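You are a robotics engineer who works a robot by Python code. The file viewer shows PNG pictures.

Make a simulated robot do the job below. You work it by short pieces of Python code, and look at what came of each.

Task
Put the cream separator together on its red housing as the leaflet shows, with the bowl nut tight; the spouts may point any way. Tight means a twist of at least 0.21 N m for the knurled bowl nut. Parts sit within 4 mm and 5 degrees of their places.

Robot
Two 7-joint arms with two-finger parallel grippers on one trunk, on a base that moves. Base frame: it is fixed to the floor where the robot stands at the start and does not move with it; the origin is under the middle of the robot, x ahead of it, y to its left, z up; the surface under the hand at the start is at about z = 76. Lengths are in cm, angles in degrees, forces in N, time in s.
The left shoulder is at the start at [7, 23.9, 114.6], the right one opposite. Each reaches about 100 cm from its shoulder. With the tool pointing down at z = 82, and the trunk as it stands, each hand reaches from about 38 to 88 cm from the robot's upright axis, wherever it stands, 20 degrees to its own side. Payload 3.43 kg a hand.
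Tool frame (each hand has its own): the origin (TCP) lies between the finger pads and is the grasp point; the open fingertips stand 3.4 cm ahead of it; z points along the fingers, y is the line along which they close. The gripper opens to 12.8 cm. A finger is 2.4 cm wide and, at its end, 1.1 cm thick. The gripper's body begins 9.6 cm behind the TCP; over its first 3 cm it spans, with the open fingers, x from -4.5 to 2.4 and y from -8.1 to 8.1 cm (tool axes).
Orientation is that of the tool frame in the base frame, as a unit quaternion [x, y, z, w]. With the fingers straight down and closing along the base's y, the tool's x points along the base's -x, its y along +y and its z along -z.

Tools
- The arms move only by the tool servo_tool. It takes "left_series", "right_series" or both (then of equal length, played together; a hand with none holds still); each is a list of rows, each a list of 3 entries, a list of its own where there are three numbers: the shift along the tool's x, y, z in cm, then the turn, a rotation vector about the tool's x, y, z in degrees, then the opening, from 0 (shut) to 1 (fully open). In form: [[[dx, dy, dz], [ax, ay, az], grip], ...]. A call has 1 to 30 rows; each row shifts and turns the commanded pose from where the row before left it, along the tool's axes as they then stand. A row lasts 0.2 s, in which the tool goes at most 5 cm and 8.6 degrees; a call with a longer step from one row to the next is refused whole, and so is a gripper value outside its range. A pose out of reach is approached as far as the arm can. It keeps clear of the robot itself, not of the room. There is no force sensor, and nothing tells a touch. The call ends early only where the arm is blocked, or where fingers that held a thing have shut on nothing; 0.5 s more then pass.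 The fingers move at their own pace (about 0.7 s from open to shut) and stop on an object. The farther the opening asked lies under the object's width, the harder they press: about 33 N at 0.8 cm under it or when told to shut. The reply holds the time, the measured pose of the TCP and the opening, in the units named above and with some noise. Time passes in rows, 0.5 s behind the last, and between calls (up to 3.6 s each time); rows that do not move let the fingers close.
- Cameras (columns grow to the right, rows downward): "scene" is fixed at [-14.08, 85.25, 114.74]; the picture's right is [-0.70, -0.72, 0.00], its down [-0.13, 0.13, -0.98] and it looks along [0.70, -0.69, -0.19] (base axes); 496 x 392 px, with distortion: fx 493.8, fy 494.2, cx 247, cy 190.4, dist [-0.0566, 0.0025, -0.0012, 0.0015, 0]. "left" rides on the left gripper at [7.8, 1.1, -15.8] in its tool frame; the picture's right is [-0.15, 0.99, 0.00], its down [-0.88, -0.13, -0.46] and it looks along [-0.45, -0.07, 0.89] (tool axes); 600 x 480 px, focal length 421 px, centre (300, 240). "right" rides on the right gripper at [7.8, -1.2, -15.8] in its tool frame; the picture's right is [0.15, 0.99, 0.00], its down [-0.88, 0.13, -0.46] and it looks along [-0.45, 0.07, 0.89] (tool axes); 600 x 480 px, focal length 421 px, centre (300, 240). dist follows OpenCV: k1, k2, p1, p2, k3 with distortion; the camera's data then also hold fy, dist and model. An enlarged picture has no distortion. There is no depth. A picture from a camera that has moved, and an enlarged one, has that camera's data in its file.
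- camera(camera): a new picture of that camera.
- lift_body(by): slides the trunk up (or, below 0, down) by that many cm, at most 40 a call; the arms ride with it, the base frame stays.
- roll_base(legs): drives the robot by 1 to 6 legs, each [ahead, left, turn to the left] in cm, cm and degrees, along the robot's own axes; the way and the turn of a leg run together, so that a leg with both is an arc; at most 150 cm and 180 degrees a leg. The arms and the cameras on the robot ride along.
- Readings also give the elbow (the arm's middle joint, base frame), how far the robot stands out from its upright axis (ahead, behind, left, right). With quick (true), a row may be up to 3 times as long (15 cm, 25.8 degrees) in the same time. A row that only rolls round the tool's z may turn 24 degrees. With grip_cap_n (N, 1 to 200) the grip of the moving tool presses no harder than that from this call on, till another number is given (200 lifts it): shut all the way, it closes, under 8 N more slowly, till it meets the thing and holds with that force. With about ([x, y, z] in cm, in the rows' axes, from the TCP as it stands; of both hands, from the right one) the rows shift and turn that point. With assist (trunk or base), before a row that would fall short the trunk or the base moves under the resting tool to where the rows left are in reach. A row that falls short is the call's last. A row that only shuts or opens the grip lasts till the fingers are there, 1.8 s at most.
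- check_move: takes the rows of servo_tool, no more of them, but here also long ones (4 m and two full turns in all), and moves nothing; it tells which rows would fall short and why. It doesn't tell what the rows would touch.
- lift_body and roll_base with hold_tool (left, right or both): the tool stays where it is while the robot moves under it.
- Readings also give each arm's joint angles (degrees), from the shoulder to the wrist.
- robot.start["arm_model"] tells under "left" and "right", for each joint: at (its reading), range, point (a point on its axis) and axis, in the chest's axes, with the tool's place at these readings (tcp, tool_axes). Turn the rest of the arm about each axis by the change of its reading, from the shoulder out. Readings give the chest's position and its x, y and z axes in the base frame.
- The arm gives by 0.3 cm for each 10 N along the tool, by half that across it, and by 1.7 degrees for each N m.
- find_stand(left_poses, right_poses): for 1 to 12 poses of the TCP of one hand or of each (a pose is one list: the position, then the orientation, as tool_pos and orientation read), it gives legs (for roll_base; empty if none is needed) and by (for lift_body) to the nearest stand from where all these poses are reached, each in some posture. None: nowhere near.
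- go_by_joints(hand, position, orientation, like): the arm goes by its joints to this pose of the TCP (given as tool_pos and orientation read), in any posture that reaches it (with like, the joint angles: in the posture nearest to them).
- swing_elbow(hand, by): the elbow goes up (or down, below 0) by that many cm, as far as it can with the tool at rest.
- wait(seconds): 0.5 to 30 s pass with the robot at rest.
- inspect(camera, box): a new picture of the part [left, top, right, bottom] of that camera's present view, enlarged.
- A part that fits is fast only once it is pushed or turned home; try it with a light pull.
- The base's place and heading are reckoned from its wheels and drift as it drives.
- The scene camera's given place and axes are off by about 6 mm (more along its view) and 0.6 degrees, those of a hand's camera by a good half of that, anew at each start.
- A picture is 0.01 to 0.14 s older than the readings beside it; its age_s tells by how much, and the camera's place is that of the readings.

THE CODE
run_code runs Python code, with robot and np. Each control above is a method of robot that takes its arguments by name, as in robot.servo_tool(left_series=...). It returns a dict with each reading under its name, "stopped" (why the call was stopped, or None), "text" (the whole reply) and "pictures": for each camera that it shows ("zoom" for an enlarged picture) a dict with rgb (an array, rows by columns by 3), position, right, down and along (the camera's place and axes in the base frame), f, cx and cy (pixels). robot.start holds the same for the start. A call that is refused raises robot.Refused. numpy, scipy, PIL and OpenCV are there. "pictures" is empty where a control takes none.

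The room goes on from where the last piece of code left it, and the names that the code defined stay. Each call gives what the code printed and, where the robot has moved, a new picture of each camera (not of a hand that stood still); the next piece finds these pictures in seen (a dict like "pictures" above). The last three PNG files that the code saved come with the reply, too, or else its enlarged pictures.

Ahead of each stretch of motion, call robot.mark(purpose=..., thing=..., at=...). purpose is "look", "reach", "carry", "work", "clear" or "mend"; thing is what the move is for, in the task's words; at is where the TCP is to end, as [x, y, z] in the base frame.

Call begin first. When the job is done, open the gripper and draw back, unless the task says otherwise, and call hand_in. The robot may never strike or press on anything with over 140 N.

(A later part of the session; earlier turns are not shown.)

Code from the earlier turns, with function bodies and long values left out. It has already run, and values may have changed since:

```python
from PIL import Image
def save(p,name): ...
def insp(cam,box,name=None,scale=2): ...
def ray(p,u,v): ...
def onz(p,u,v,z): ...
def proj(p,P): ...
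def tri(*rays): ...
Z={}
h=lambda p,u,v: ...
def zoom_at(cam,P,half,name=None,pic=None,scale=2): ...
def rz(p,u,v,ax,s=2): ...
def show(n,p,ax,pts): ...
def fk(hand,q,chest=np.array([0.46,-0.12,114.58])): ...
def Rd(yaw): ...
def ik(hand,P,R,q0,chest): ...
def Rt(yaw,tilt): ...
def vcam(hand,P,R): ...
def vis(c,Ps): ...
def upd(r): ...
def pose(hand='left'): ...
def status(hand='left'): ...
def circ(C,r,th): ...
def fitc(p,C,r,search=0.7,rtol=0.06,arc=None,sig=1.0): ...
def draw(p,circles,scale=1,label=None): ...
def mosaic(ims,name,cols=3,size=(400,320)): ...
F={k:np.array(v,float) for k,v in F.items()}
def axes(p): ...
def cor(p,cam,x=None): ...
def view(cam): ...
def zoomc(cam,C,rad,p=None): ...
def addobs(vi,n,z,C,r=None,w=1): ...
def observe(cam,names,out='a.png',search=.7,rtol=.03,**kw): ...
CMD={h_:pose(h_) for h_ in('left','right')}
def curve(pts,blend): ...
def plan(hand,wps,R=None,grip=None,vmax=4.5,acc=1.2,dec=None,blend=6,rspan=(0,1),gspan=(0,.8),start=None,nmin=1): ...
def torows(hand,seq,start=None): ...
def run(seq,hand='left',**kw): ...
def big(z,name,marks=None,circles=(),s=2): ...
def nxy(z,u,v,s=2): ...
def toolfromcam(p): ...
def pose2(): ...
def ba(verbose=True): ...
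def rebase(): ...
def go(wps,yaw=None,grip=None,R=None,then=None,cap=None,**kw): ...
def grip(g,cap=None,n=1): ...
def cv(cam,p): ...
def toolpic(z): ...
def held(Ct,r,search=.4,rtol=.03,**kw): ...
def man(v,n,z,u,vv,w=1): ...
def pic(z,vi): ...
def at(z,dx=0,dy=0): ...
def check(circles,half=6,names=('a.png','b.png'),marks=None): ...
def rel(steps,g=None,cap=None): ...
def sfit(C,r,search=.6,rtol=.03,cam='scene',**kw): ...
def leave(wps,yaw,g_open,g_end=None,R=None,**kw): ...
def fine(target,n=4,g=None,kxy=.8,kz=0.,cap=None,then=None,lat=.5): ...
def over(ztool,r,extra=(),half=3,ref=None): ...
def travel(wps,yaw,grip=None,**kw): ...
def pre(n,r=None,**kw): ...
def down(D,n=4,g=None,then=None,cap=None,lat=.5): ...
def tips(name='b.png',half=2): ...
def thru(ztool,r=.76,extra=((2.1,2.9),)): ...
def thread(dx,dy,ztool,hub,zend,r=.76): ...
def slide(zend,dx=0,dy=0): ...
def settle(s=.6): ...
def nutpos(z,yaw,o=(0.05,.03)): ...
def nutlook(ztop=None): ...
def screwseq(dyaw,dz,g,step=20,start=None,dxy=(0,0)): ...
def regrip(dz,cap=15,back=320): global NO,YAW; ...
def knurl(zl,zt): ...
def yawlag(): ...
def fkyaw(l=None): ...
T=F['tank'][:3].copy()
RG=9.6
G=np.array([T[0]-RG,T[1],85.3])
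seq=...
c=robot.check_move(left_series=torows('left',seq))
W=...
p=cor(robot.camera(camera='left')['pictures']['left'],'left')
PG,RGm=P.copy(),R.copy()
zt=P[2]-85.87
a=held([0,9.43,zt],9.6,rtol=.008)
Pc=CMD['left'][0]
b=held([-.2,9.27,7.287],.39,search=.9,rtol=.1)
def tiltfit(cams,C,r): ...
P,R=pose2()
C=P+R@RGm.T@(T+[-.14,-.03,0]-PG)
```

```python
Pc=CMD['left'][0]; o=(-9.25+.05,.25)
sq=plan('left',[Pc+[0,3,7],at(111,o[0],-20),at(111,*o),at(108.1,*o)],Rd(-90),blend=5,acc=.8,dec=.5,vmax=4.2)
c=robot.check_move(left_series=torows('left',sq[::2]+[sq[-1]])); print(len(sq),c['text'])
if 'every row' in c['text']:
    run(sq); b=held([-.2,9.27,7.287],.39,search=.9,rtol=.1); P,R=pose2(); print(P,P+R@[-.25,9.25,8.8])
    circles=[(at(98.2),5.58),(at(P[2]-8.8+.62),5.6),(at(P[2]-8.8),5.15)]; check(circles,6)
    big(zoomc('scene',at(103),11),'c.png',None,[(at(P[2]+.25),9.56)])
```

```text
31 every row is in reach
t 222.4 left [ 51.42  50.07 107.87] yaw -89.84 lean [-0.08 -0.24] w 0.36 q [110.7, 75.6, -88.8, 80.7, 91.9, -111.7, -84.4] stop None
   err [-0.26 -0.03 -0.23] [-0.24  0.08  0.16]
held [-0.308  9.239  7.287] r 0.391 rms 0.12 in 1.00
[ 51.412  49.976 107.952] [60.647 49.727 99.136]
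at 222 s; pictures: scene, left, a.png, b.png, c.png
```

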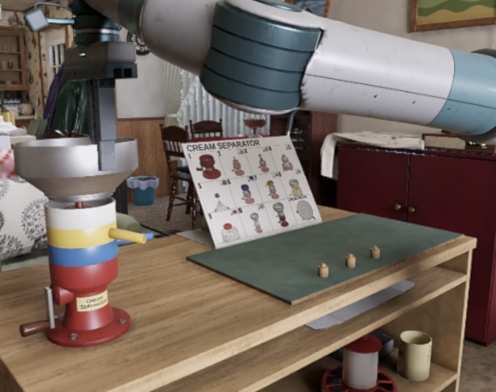

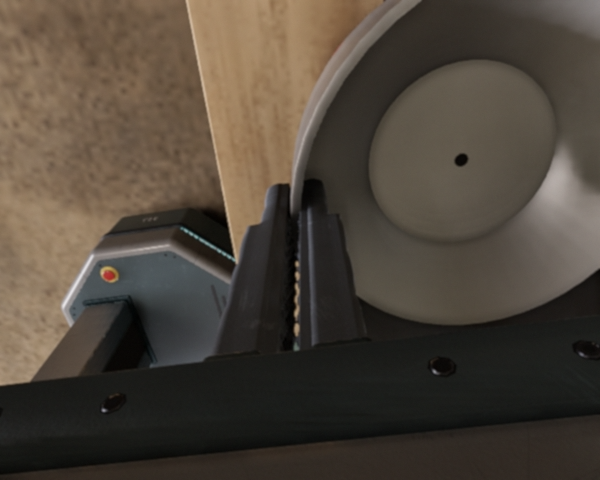

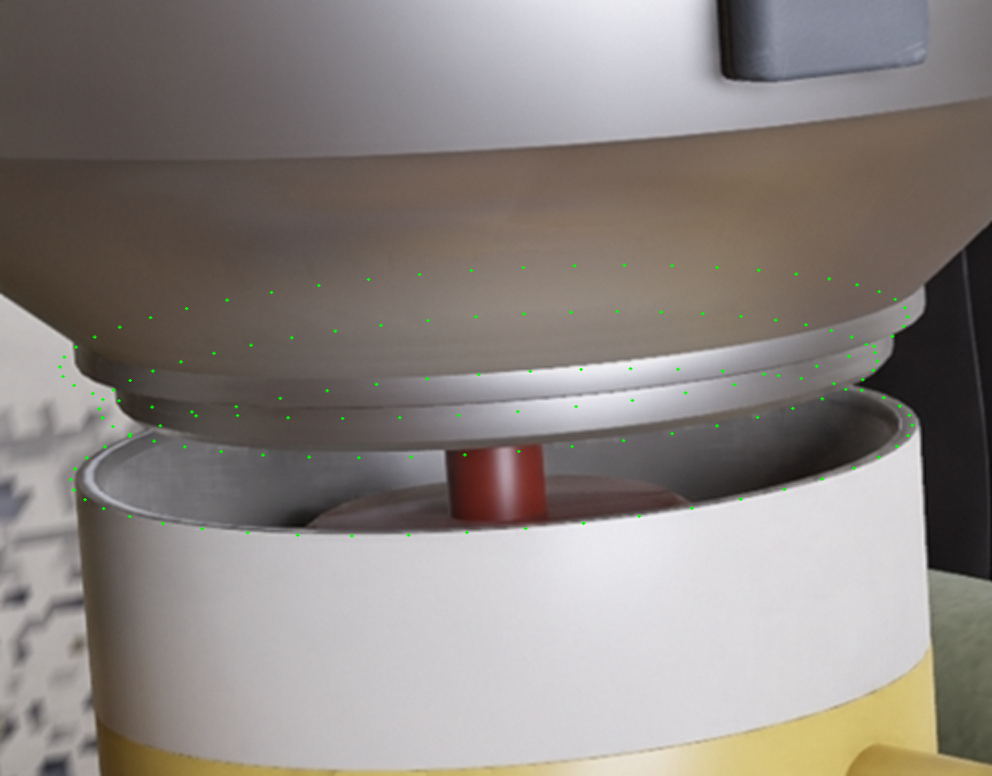

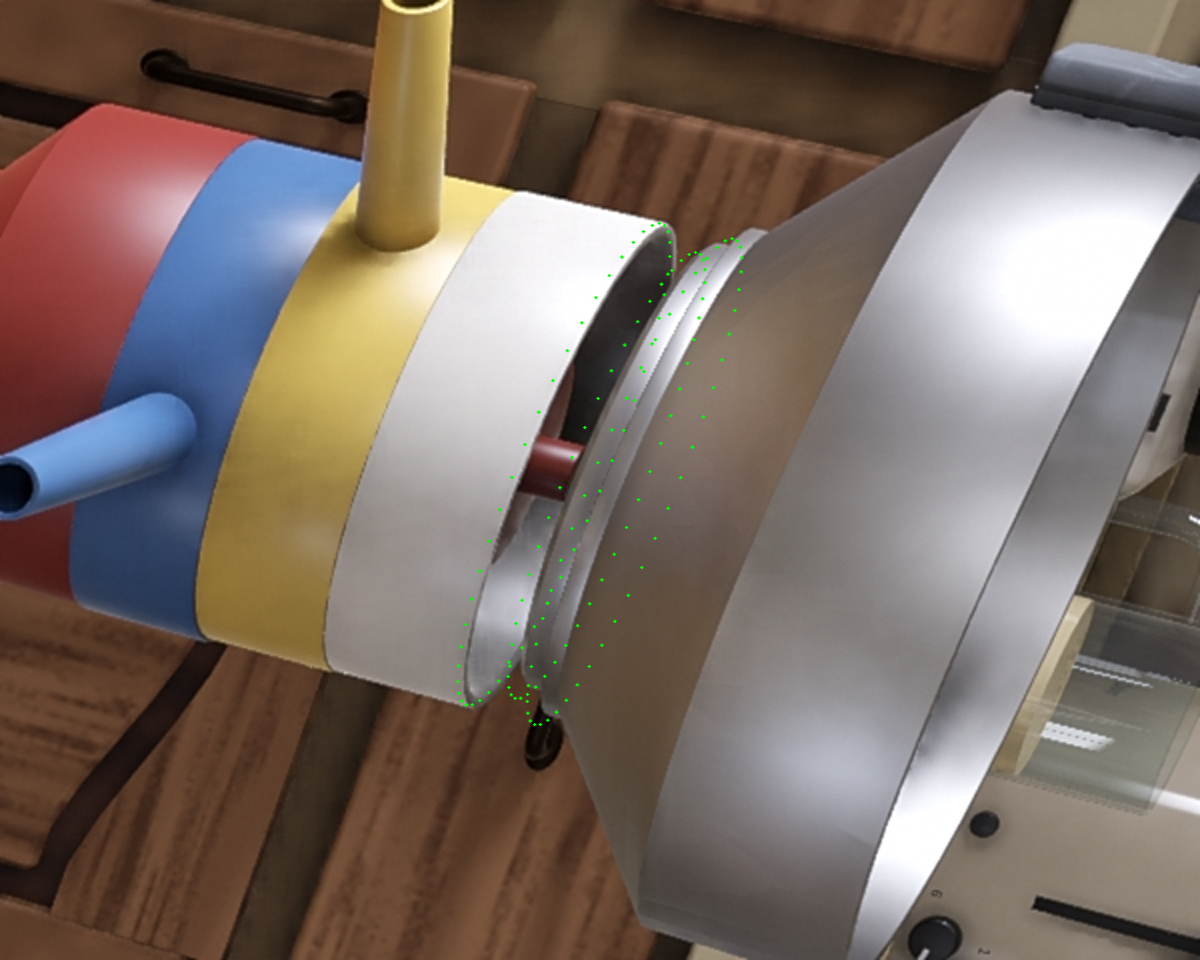

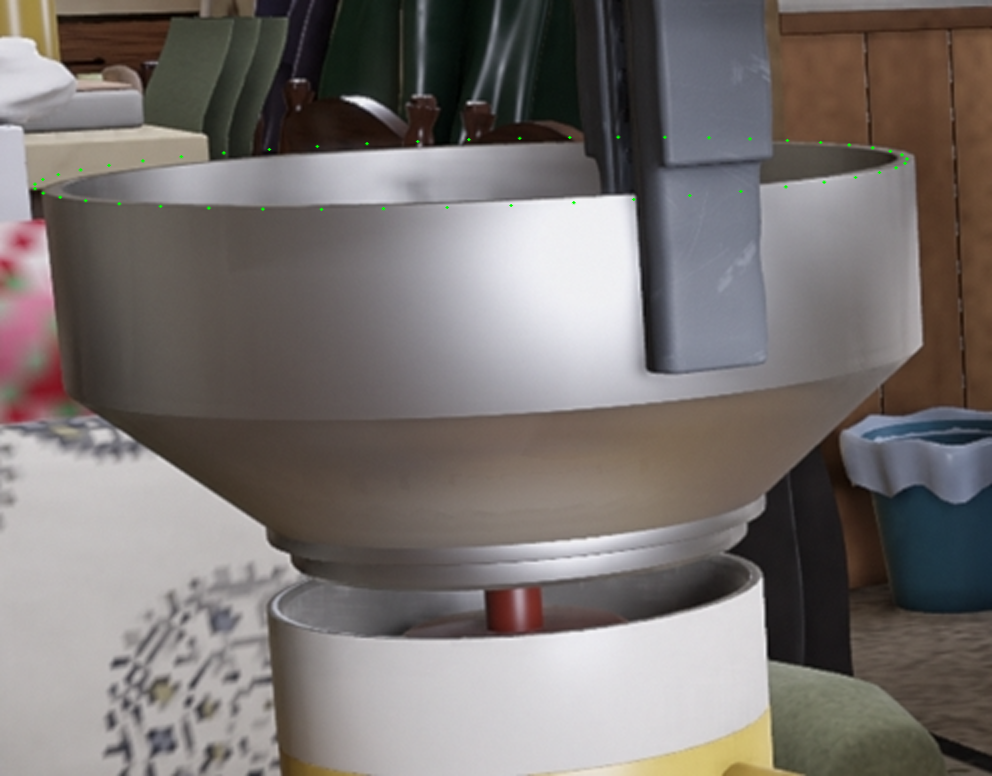

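```python
rel([(.22,.05,-.4),(0,0,-.3)]); P,R=pose2(); print(P,P+R@[-.25,9.25,8.8])
circles=[(at(98.2),5.58),(at(P[2]-8.8+.68),5.6)]; check(circles,6)
```

```text
t 223.2 left [ 51.62  50.21 107.16] yaw -89.84 lean [-0.08 -0.24] w 0.36 q [110.0, 75.6, -89.0, 80.6, 91.8, -110.8, -84.6] stop None
   err [-0.28  0.06 -0.24] [-0.24  0.08  0.16]
[ 51.658  50.112 107.164] [60.898 49.848 98.354]
at 223 s; pictures: scene, left, a.png, b.png
```

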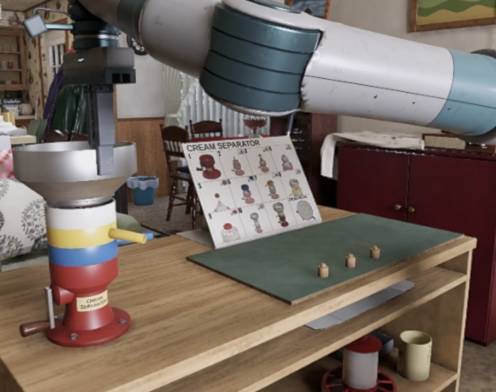

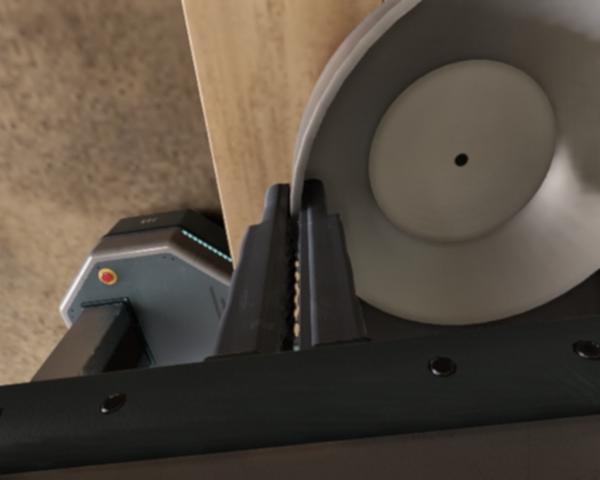

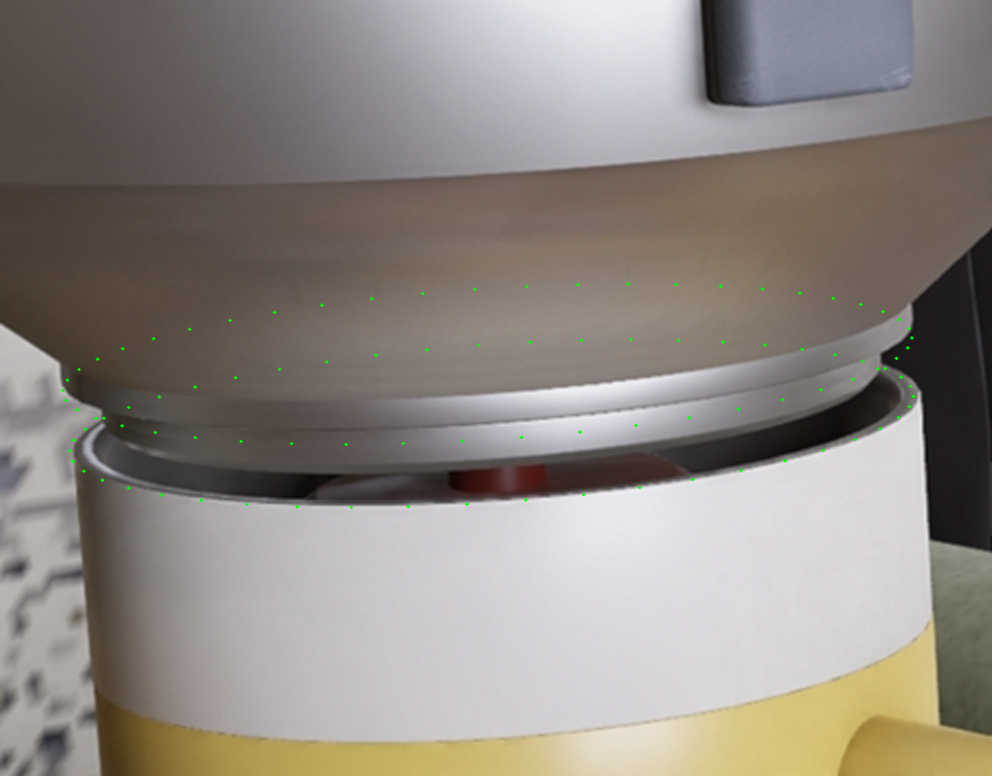

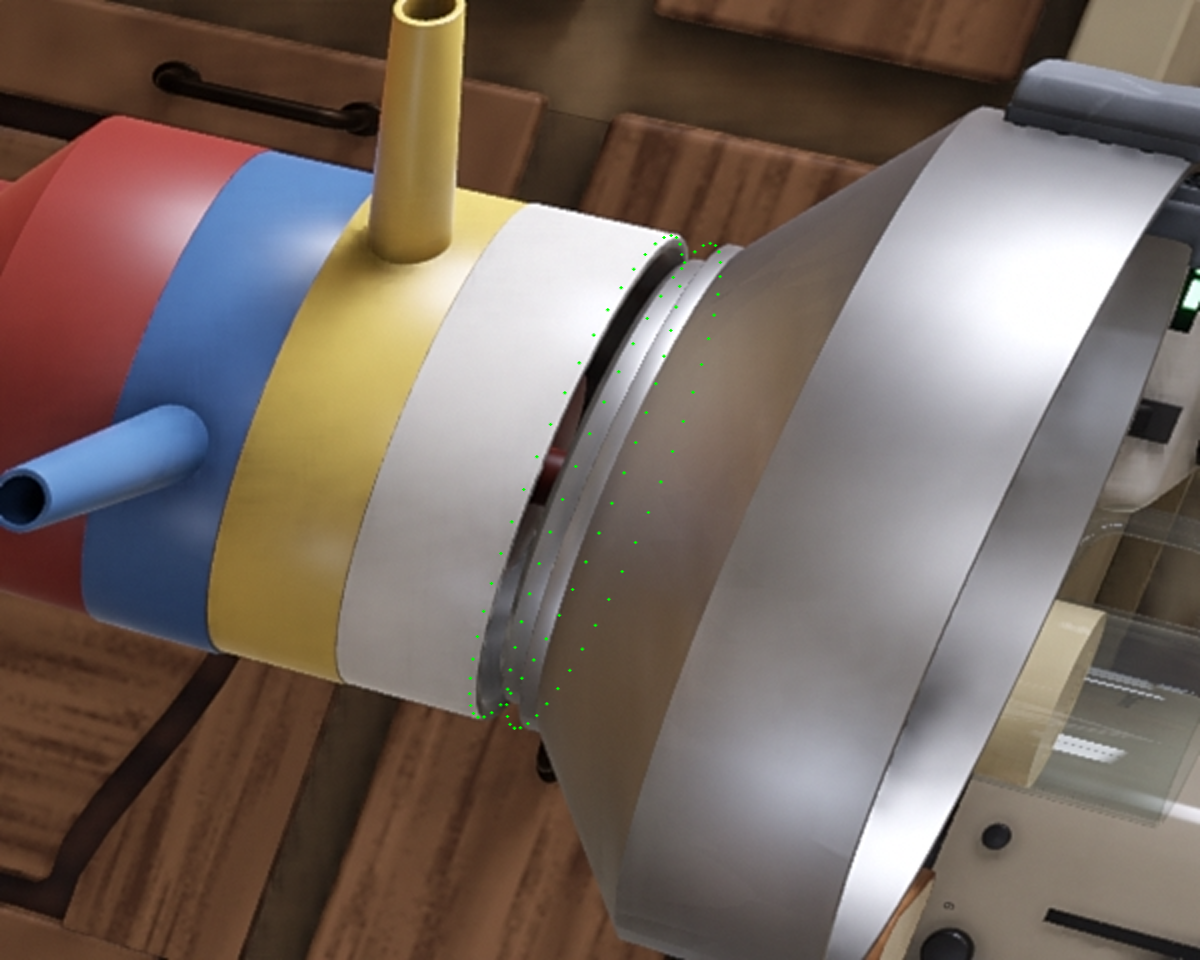

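```python
z0=pose2()[0][2]
rel([(0,-.02,-.4),(0,0,-.3),(0,0,-.2),(0,0,-.12)]); P,R=pose2(); print('sank',z0-P[2],'of 1.02')
b=held([-.2,9.27,7.287],.39,search=.9,rtol=.1)
check([(at(98.2),5.58)],6)
```

```text
t 224.8 left [ 51.75  50.07 106.1 ] yaw -89.68 lean [ 0.41 -0.08] w 0.36 q [108.9, 76.3, -89.0, 81.6, 91.8, -109.3, -84.2] stop None
   err [-0.15 -0.06 -0.28] [-0.08 -0.41  0.32]
sank 0.9537864688067401 of 1.02
held [-0.301  9.25   7.287] r 0.392 rms 0.12 in 1.00
at 225 s; pictures: scene, left, a.png, b.png
```

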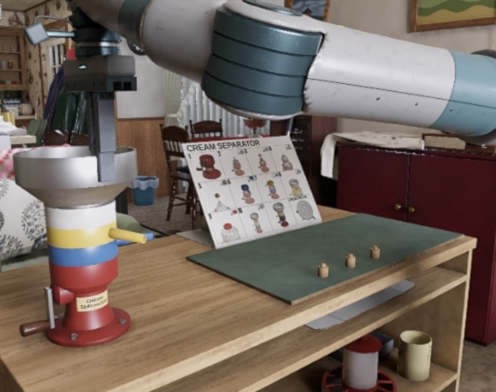

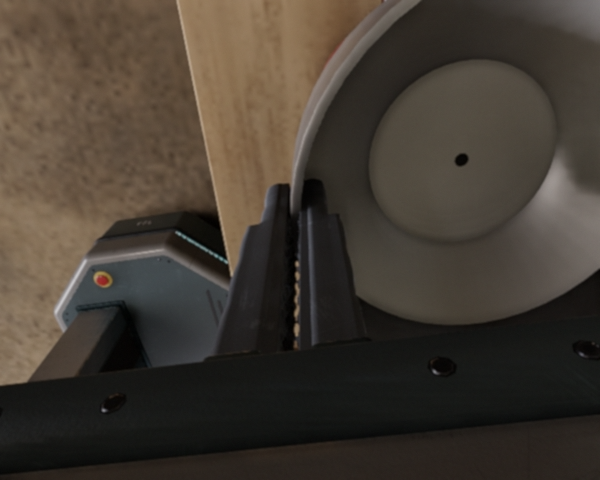

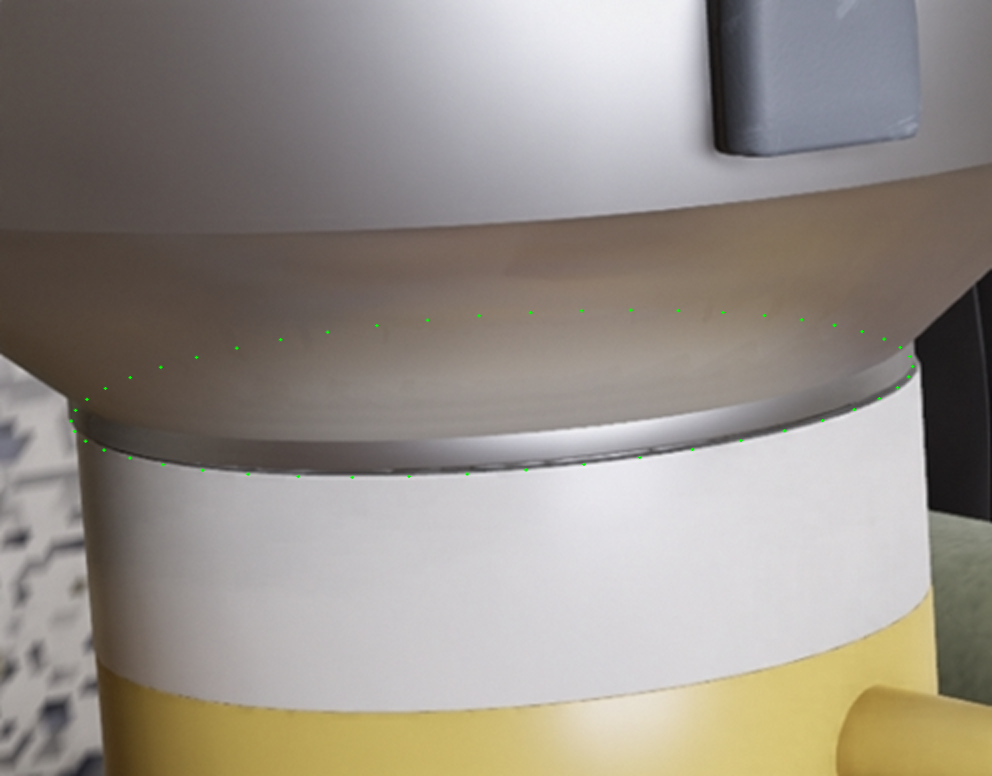

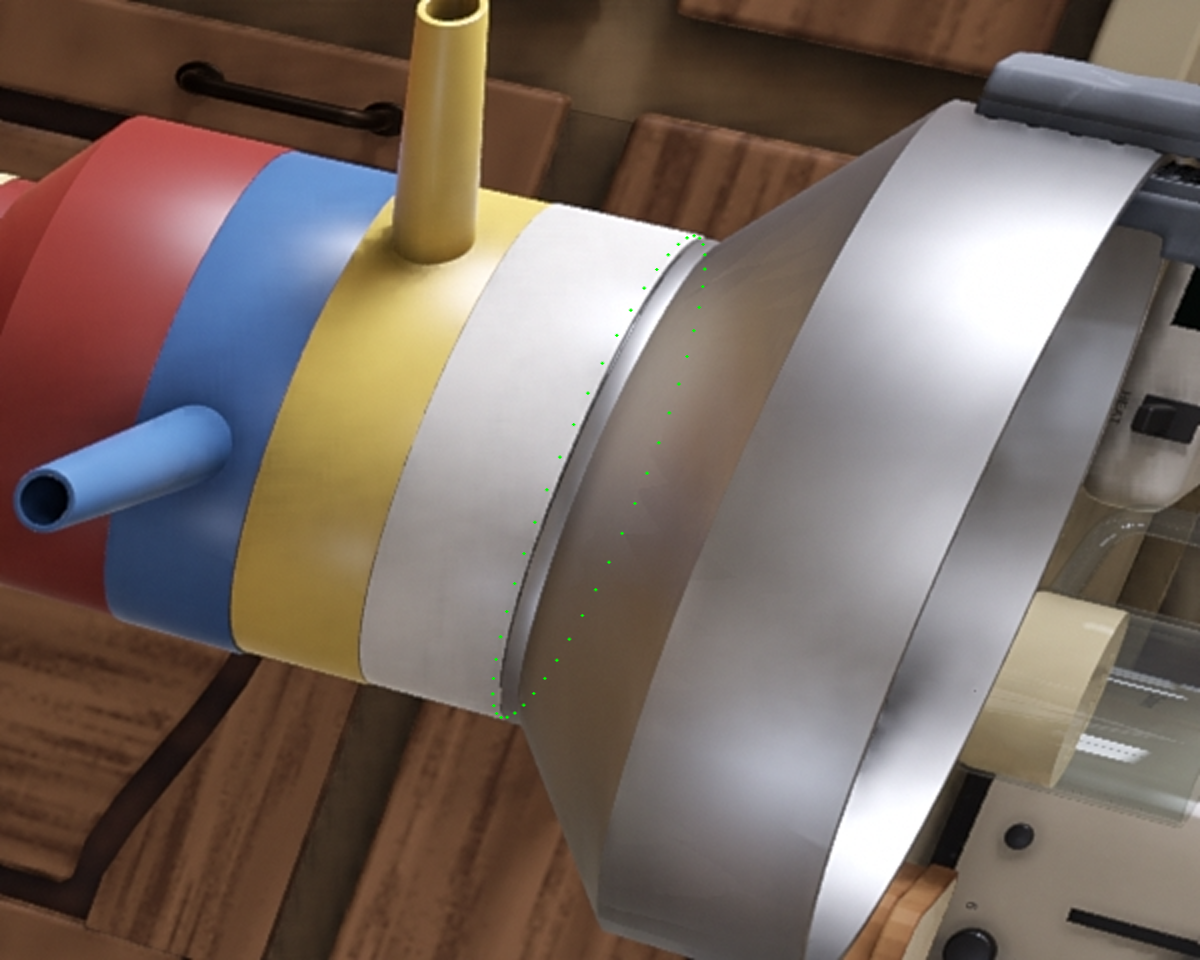

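```python
robot.mark(purpose='clear',thing='milk tank',at=[41,36,113])
grip(.25)
Pc=CMD['left'][0]
sq=plan('left',[[Pc[0],Pc[1],114],[41,36,113]],Rd(-90),.6,blend=3,acc=.8,dec=.8,gspan=(.55,1))
c=robot.check_move(left_series=torows('left',sq)); print(len(sq),c['text'])
if 'every row' in c['text']:
    run(sq)
big(zoomc('scene',at(96),17),'a.png',None,[(at(106.5),9.58),(at(98.2),5.58),(at(95.05),5.58),(at(92.03),5.58),(at(89.06),5.58)])
big(zoomc('right',at(96),14),'b.png')
```

```text
t 225.4 left [ 51.67  50.1  106.13] yaw -89.68 lean [ 0.41 -0.08] w 3.17 q [108.8, 76.4, -89.0, 81.7, 91.7, -109.2, -84.2] stop None
   err [-0.23 -0.03 -0.25] [-0.08 -0.41  0.32]
11 every row is in reach
t 228.3 left [ 40.78  35.91 112.77] yaw -89.68 lean [ 0.24 -0.08] w 7.77 q [136.2, 80.6, -104.6, 112.6, 109.8, -115.2, -54.3] stop None
   err [-0.22 -0.09 -0.23] [-0.08 -0.24  0.32]
at 228 s; pictures: scene, left, a.png, b.png
```

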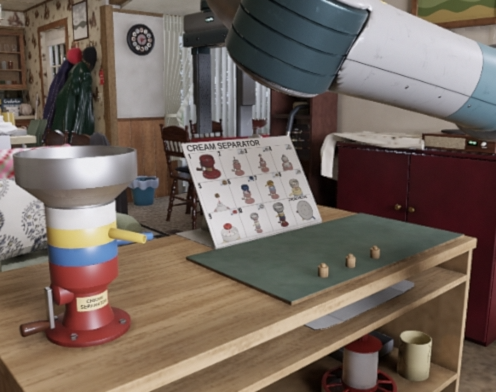

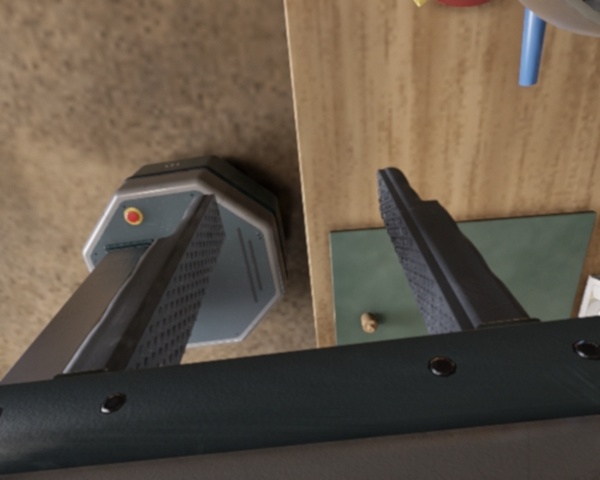

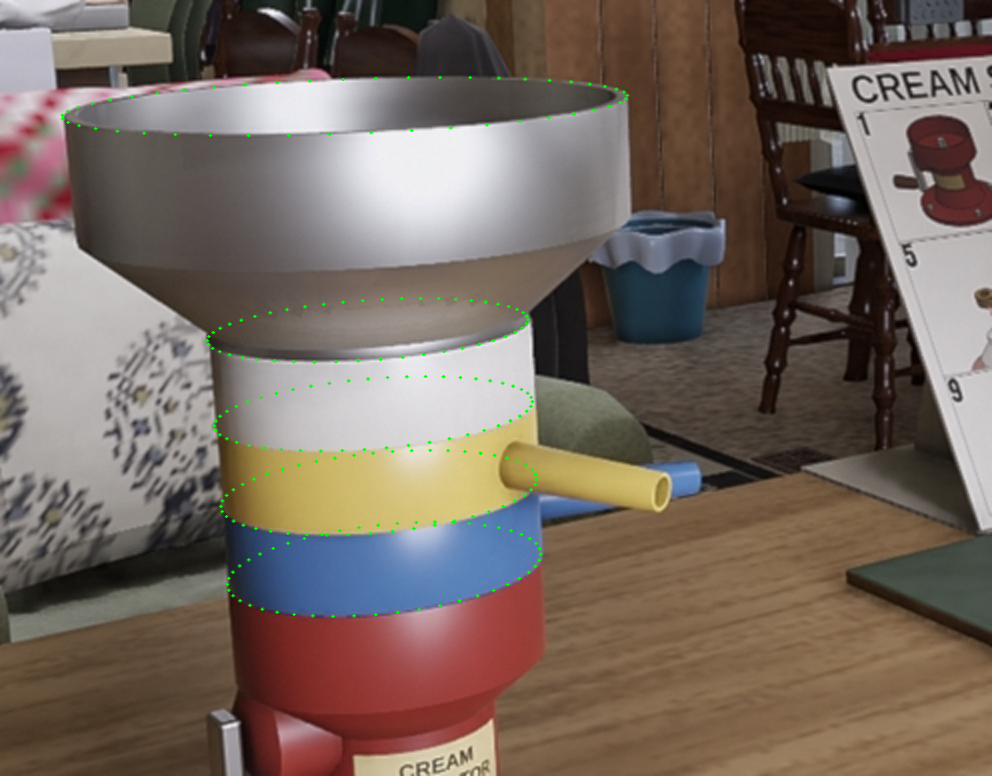

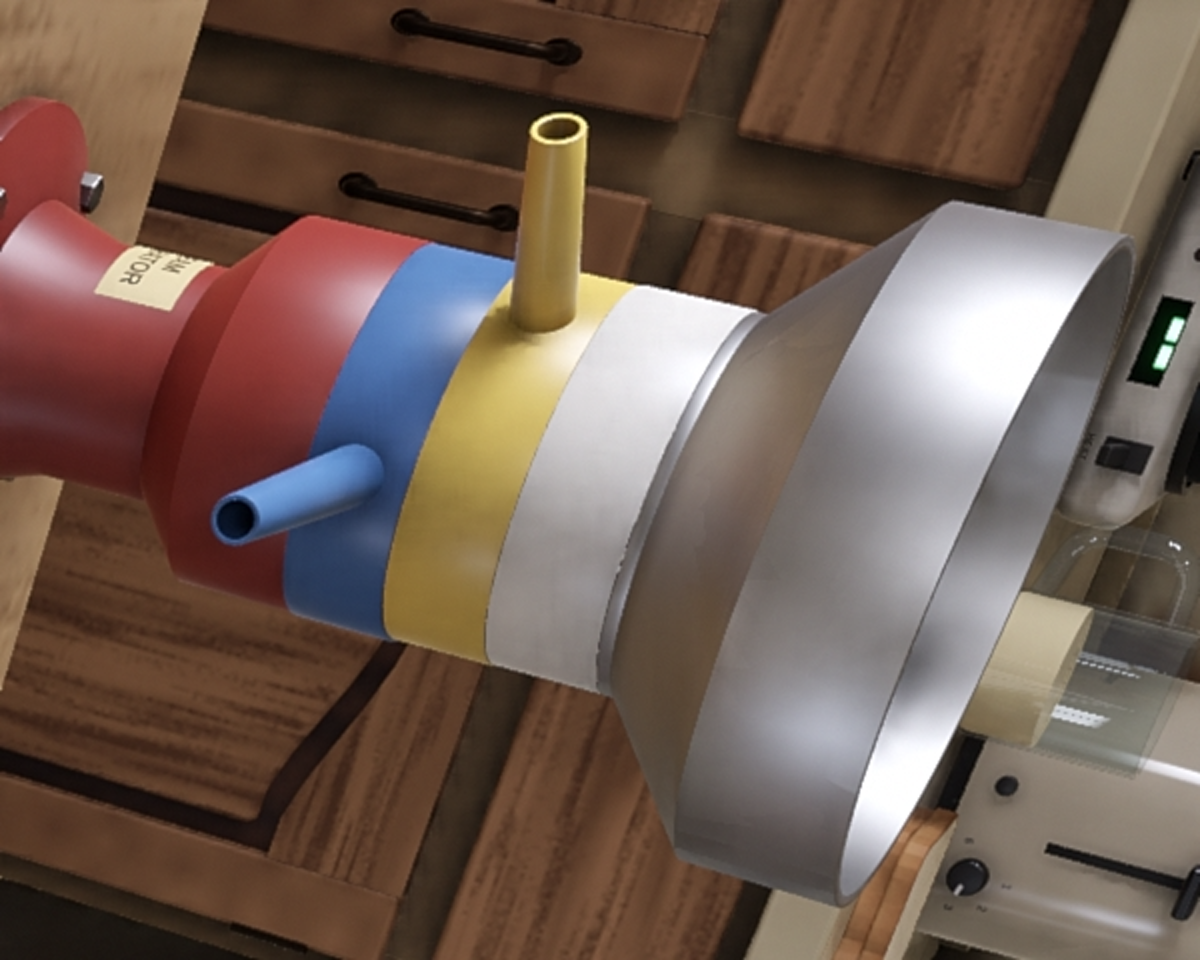

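Request:
hand_in()

```text
Handed in.
```

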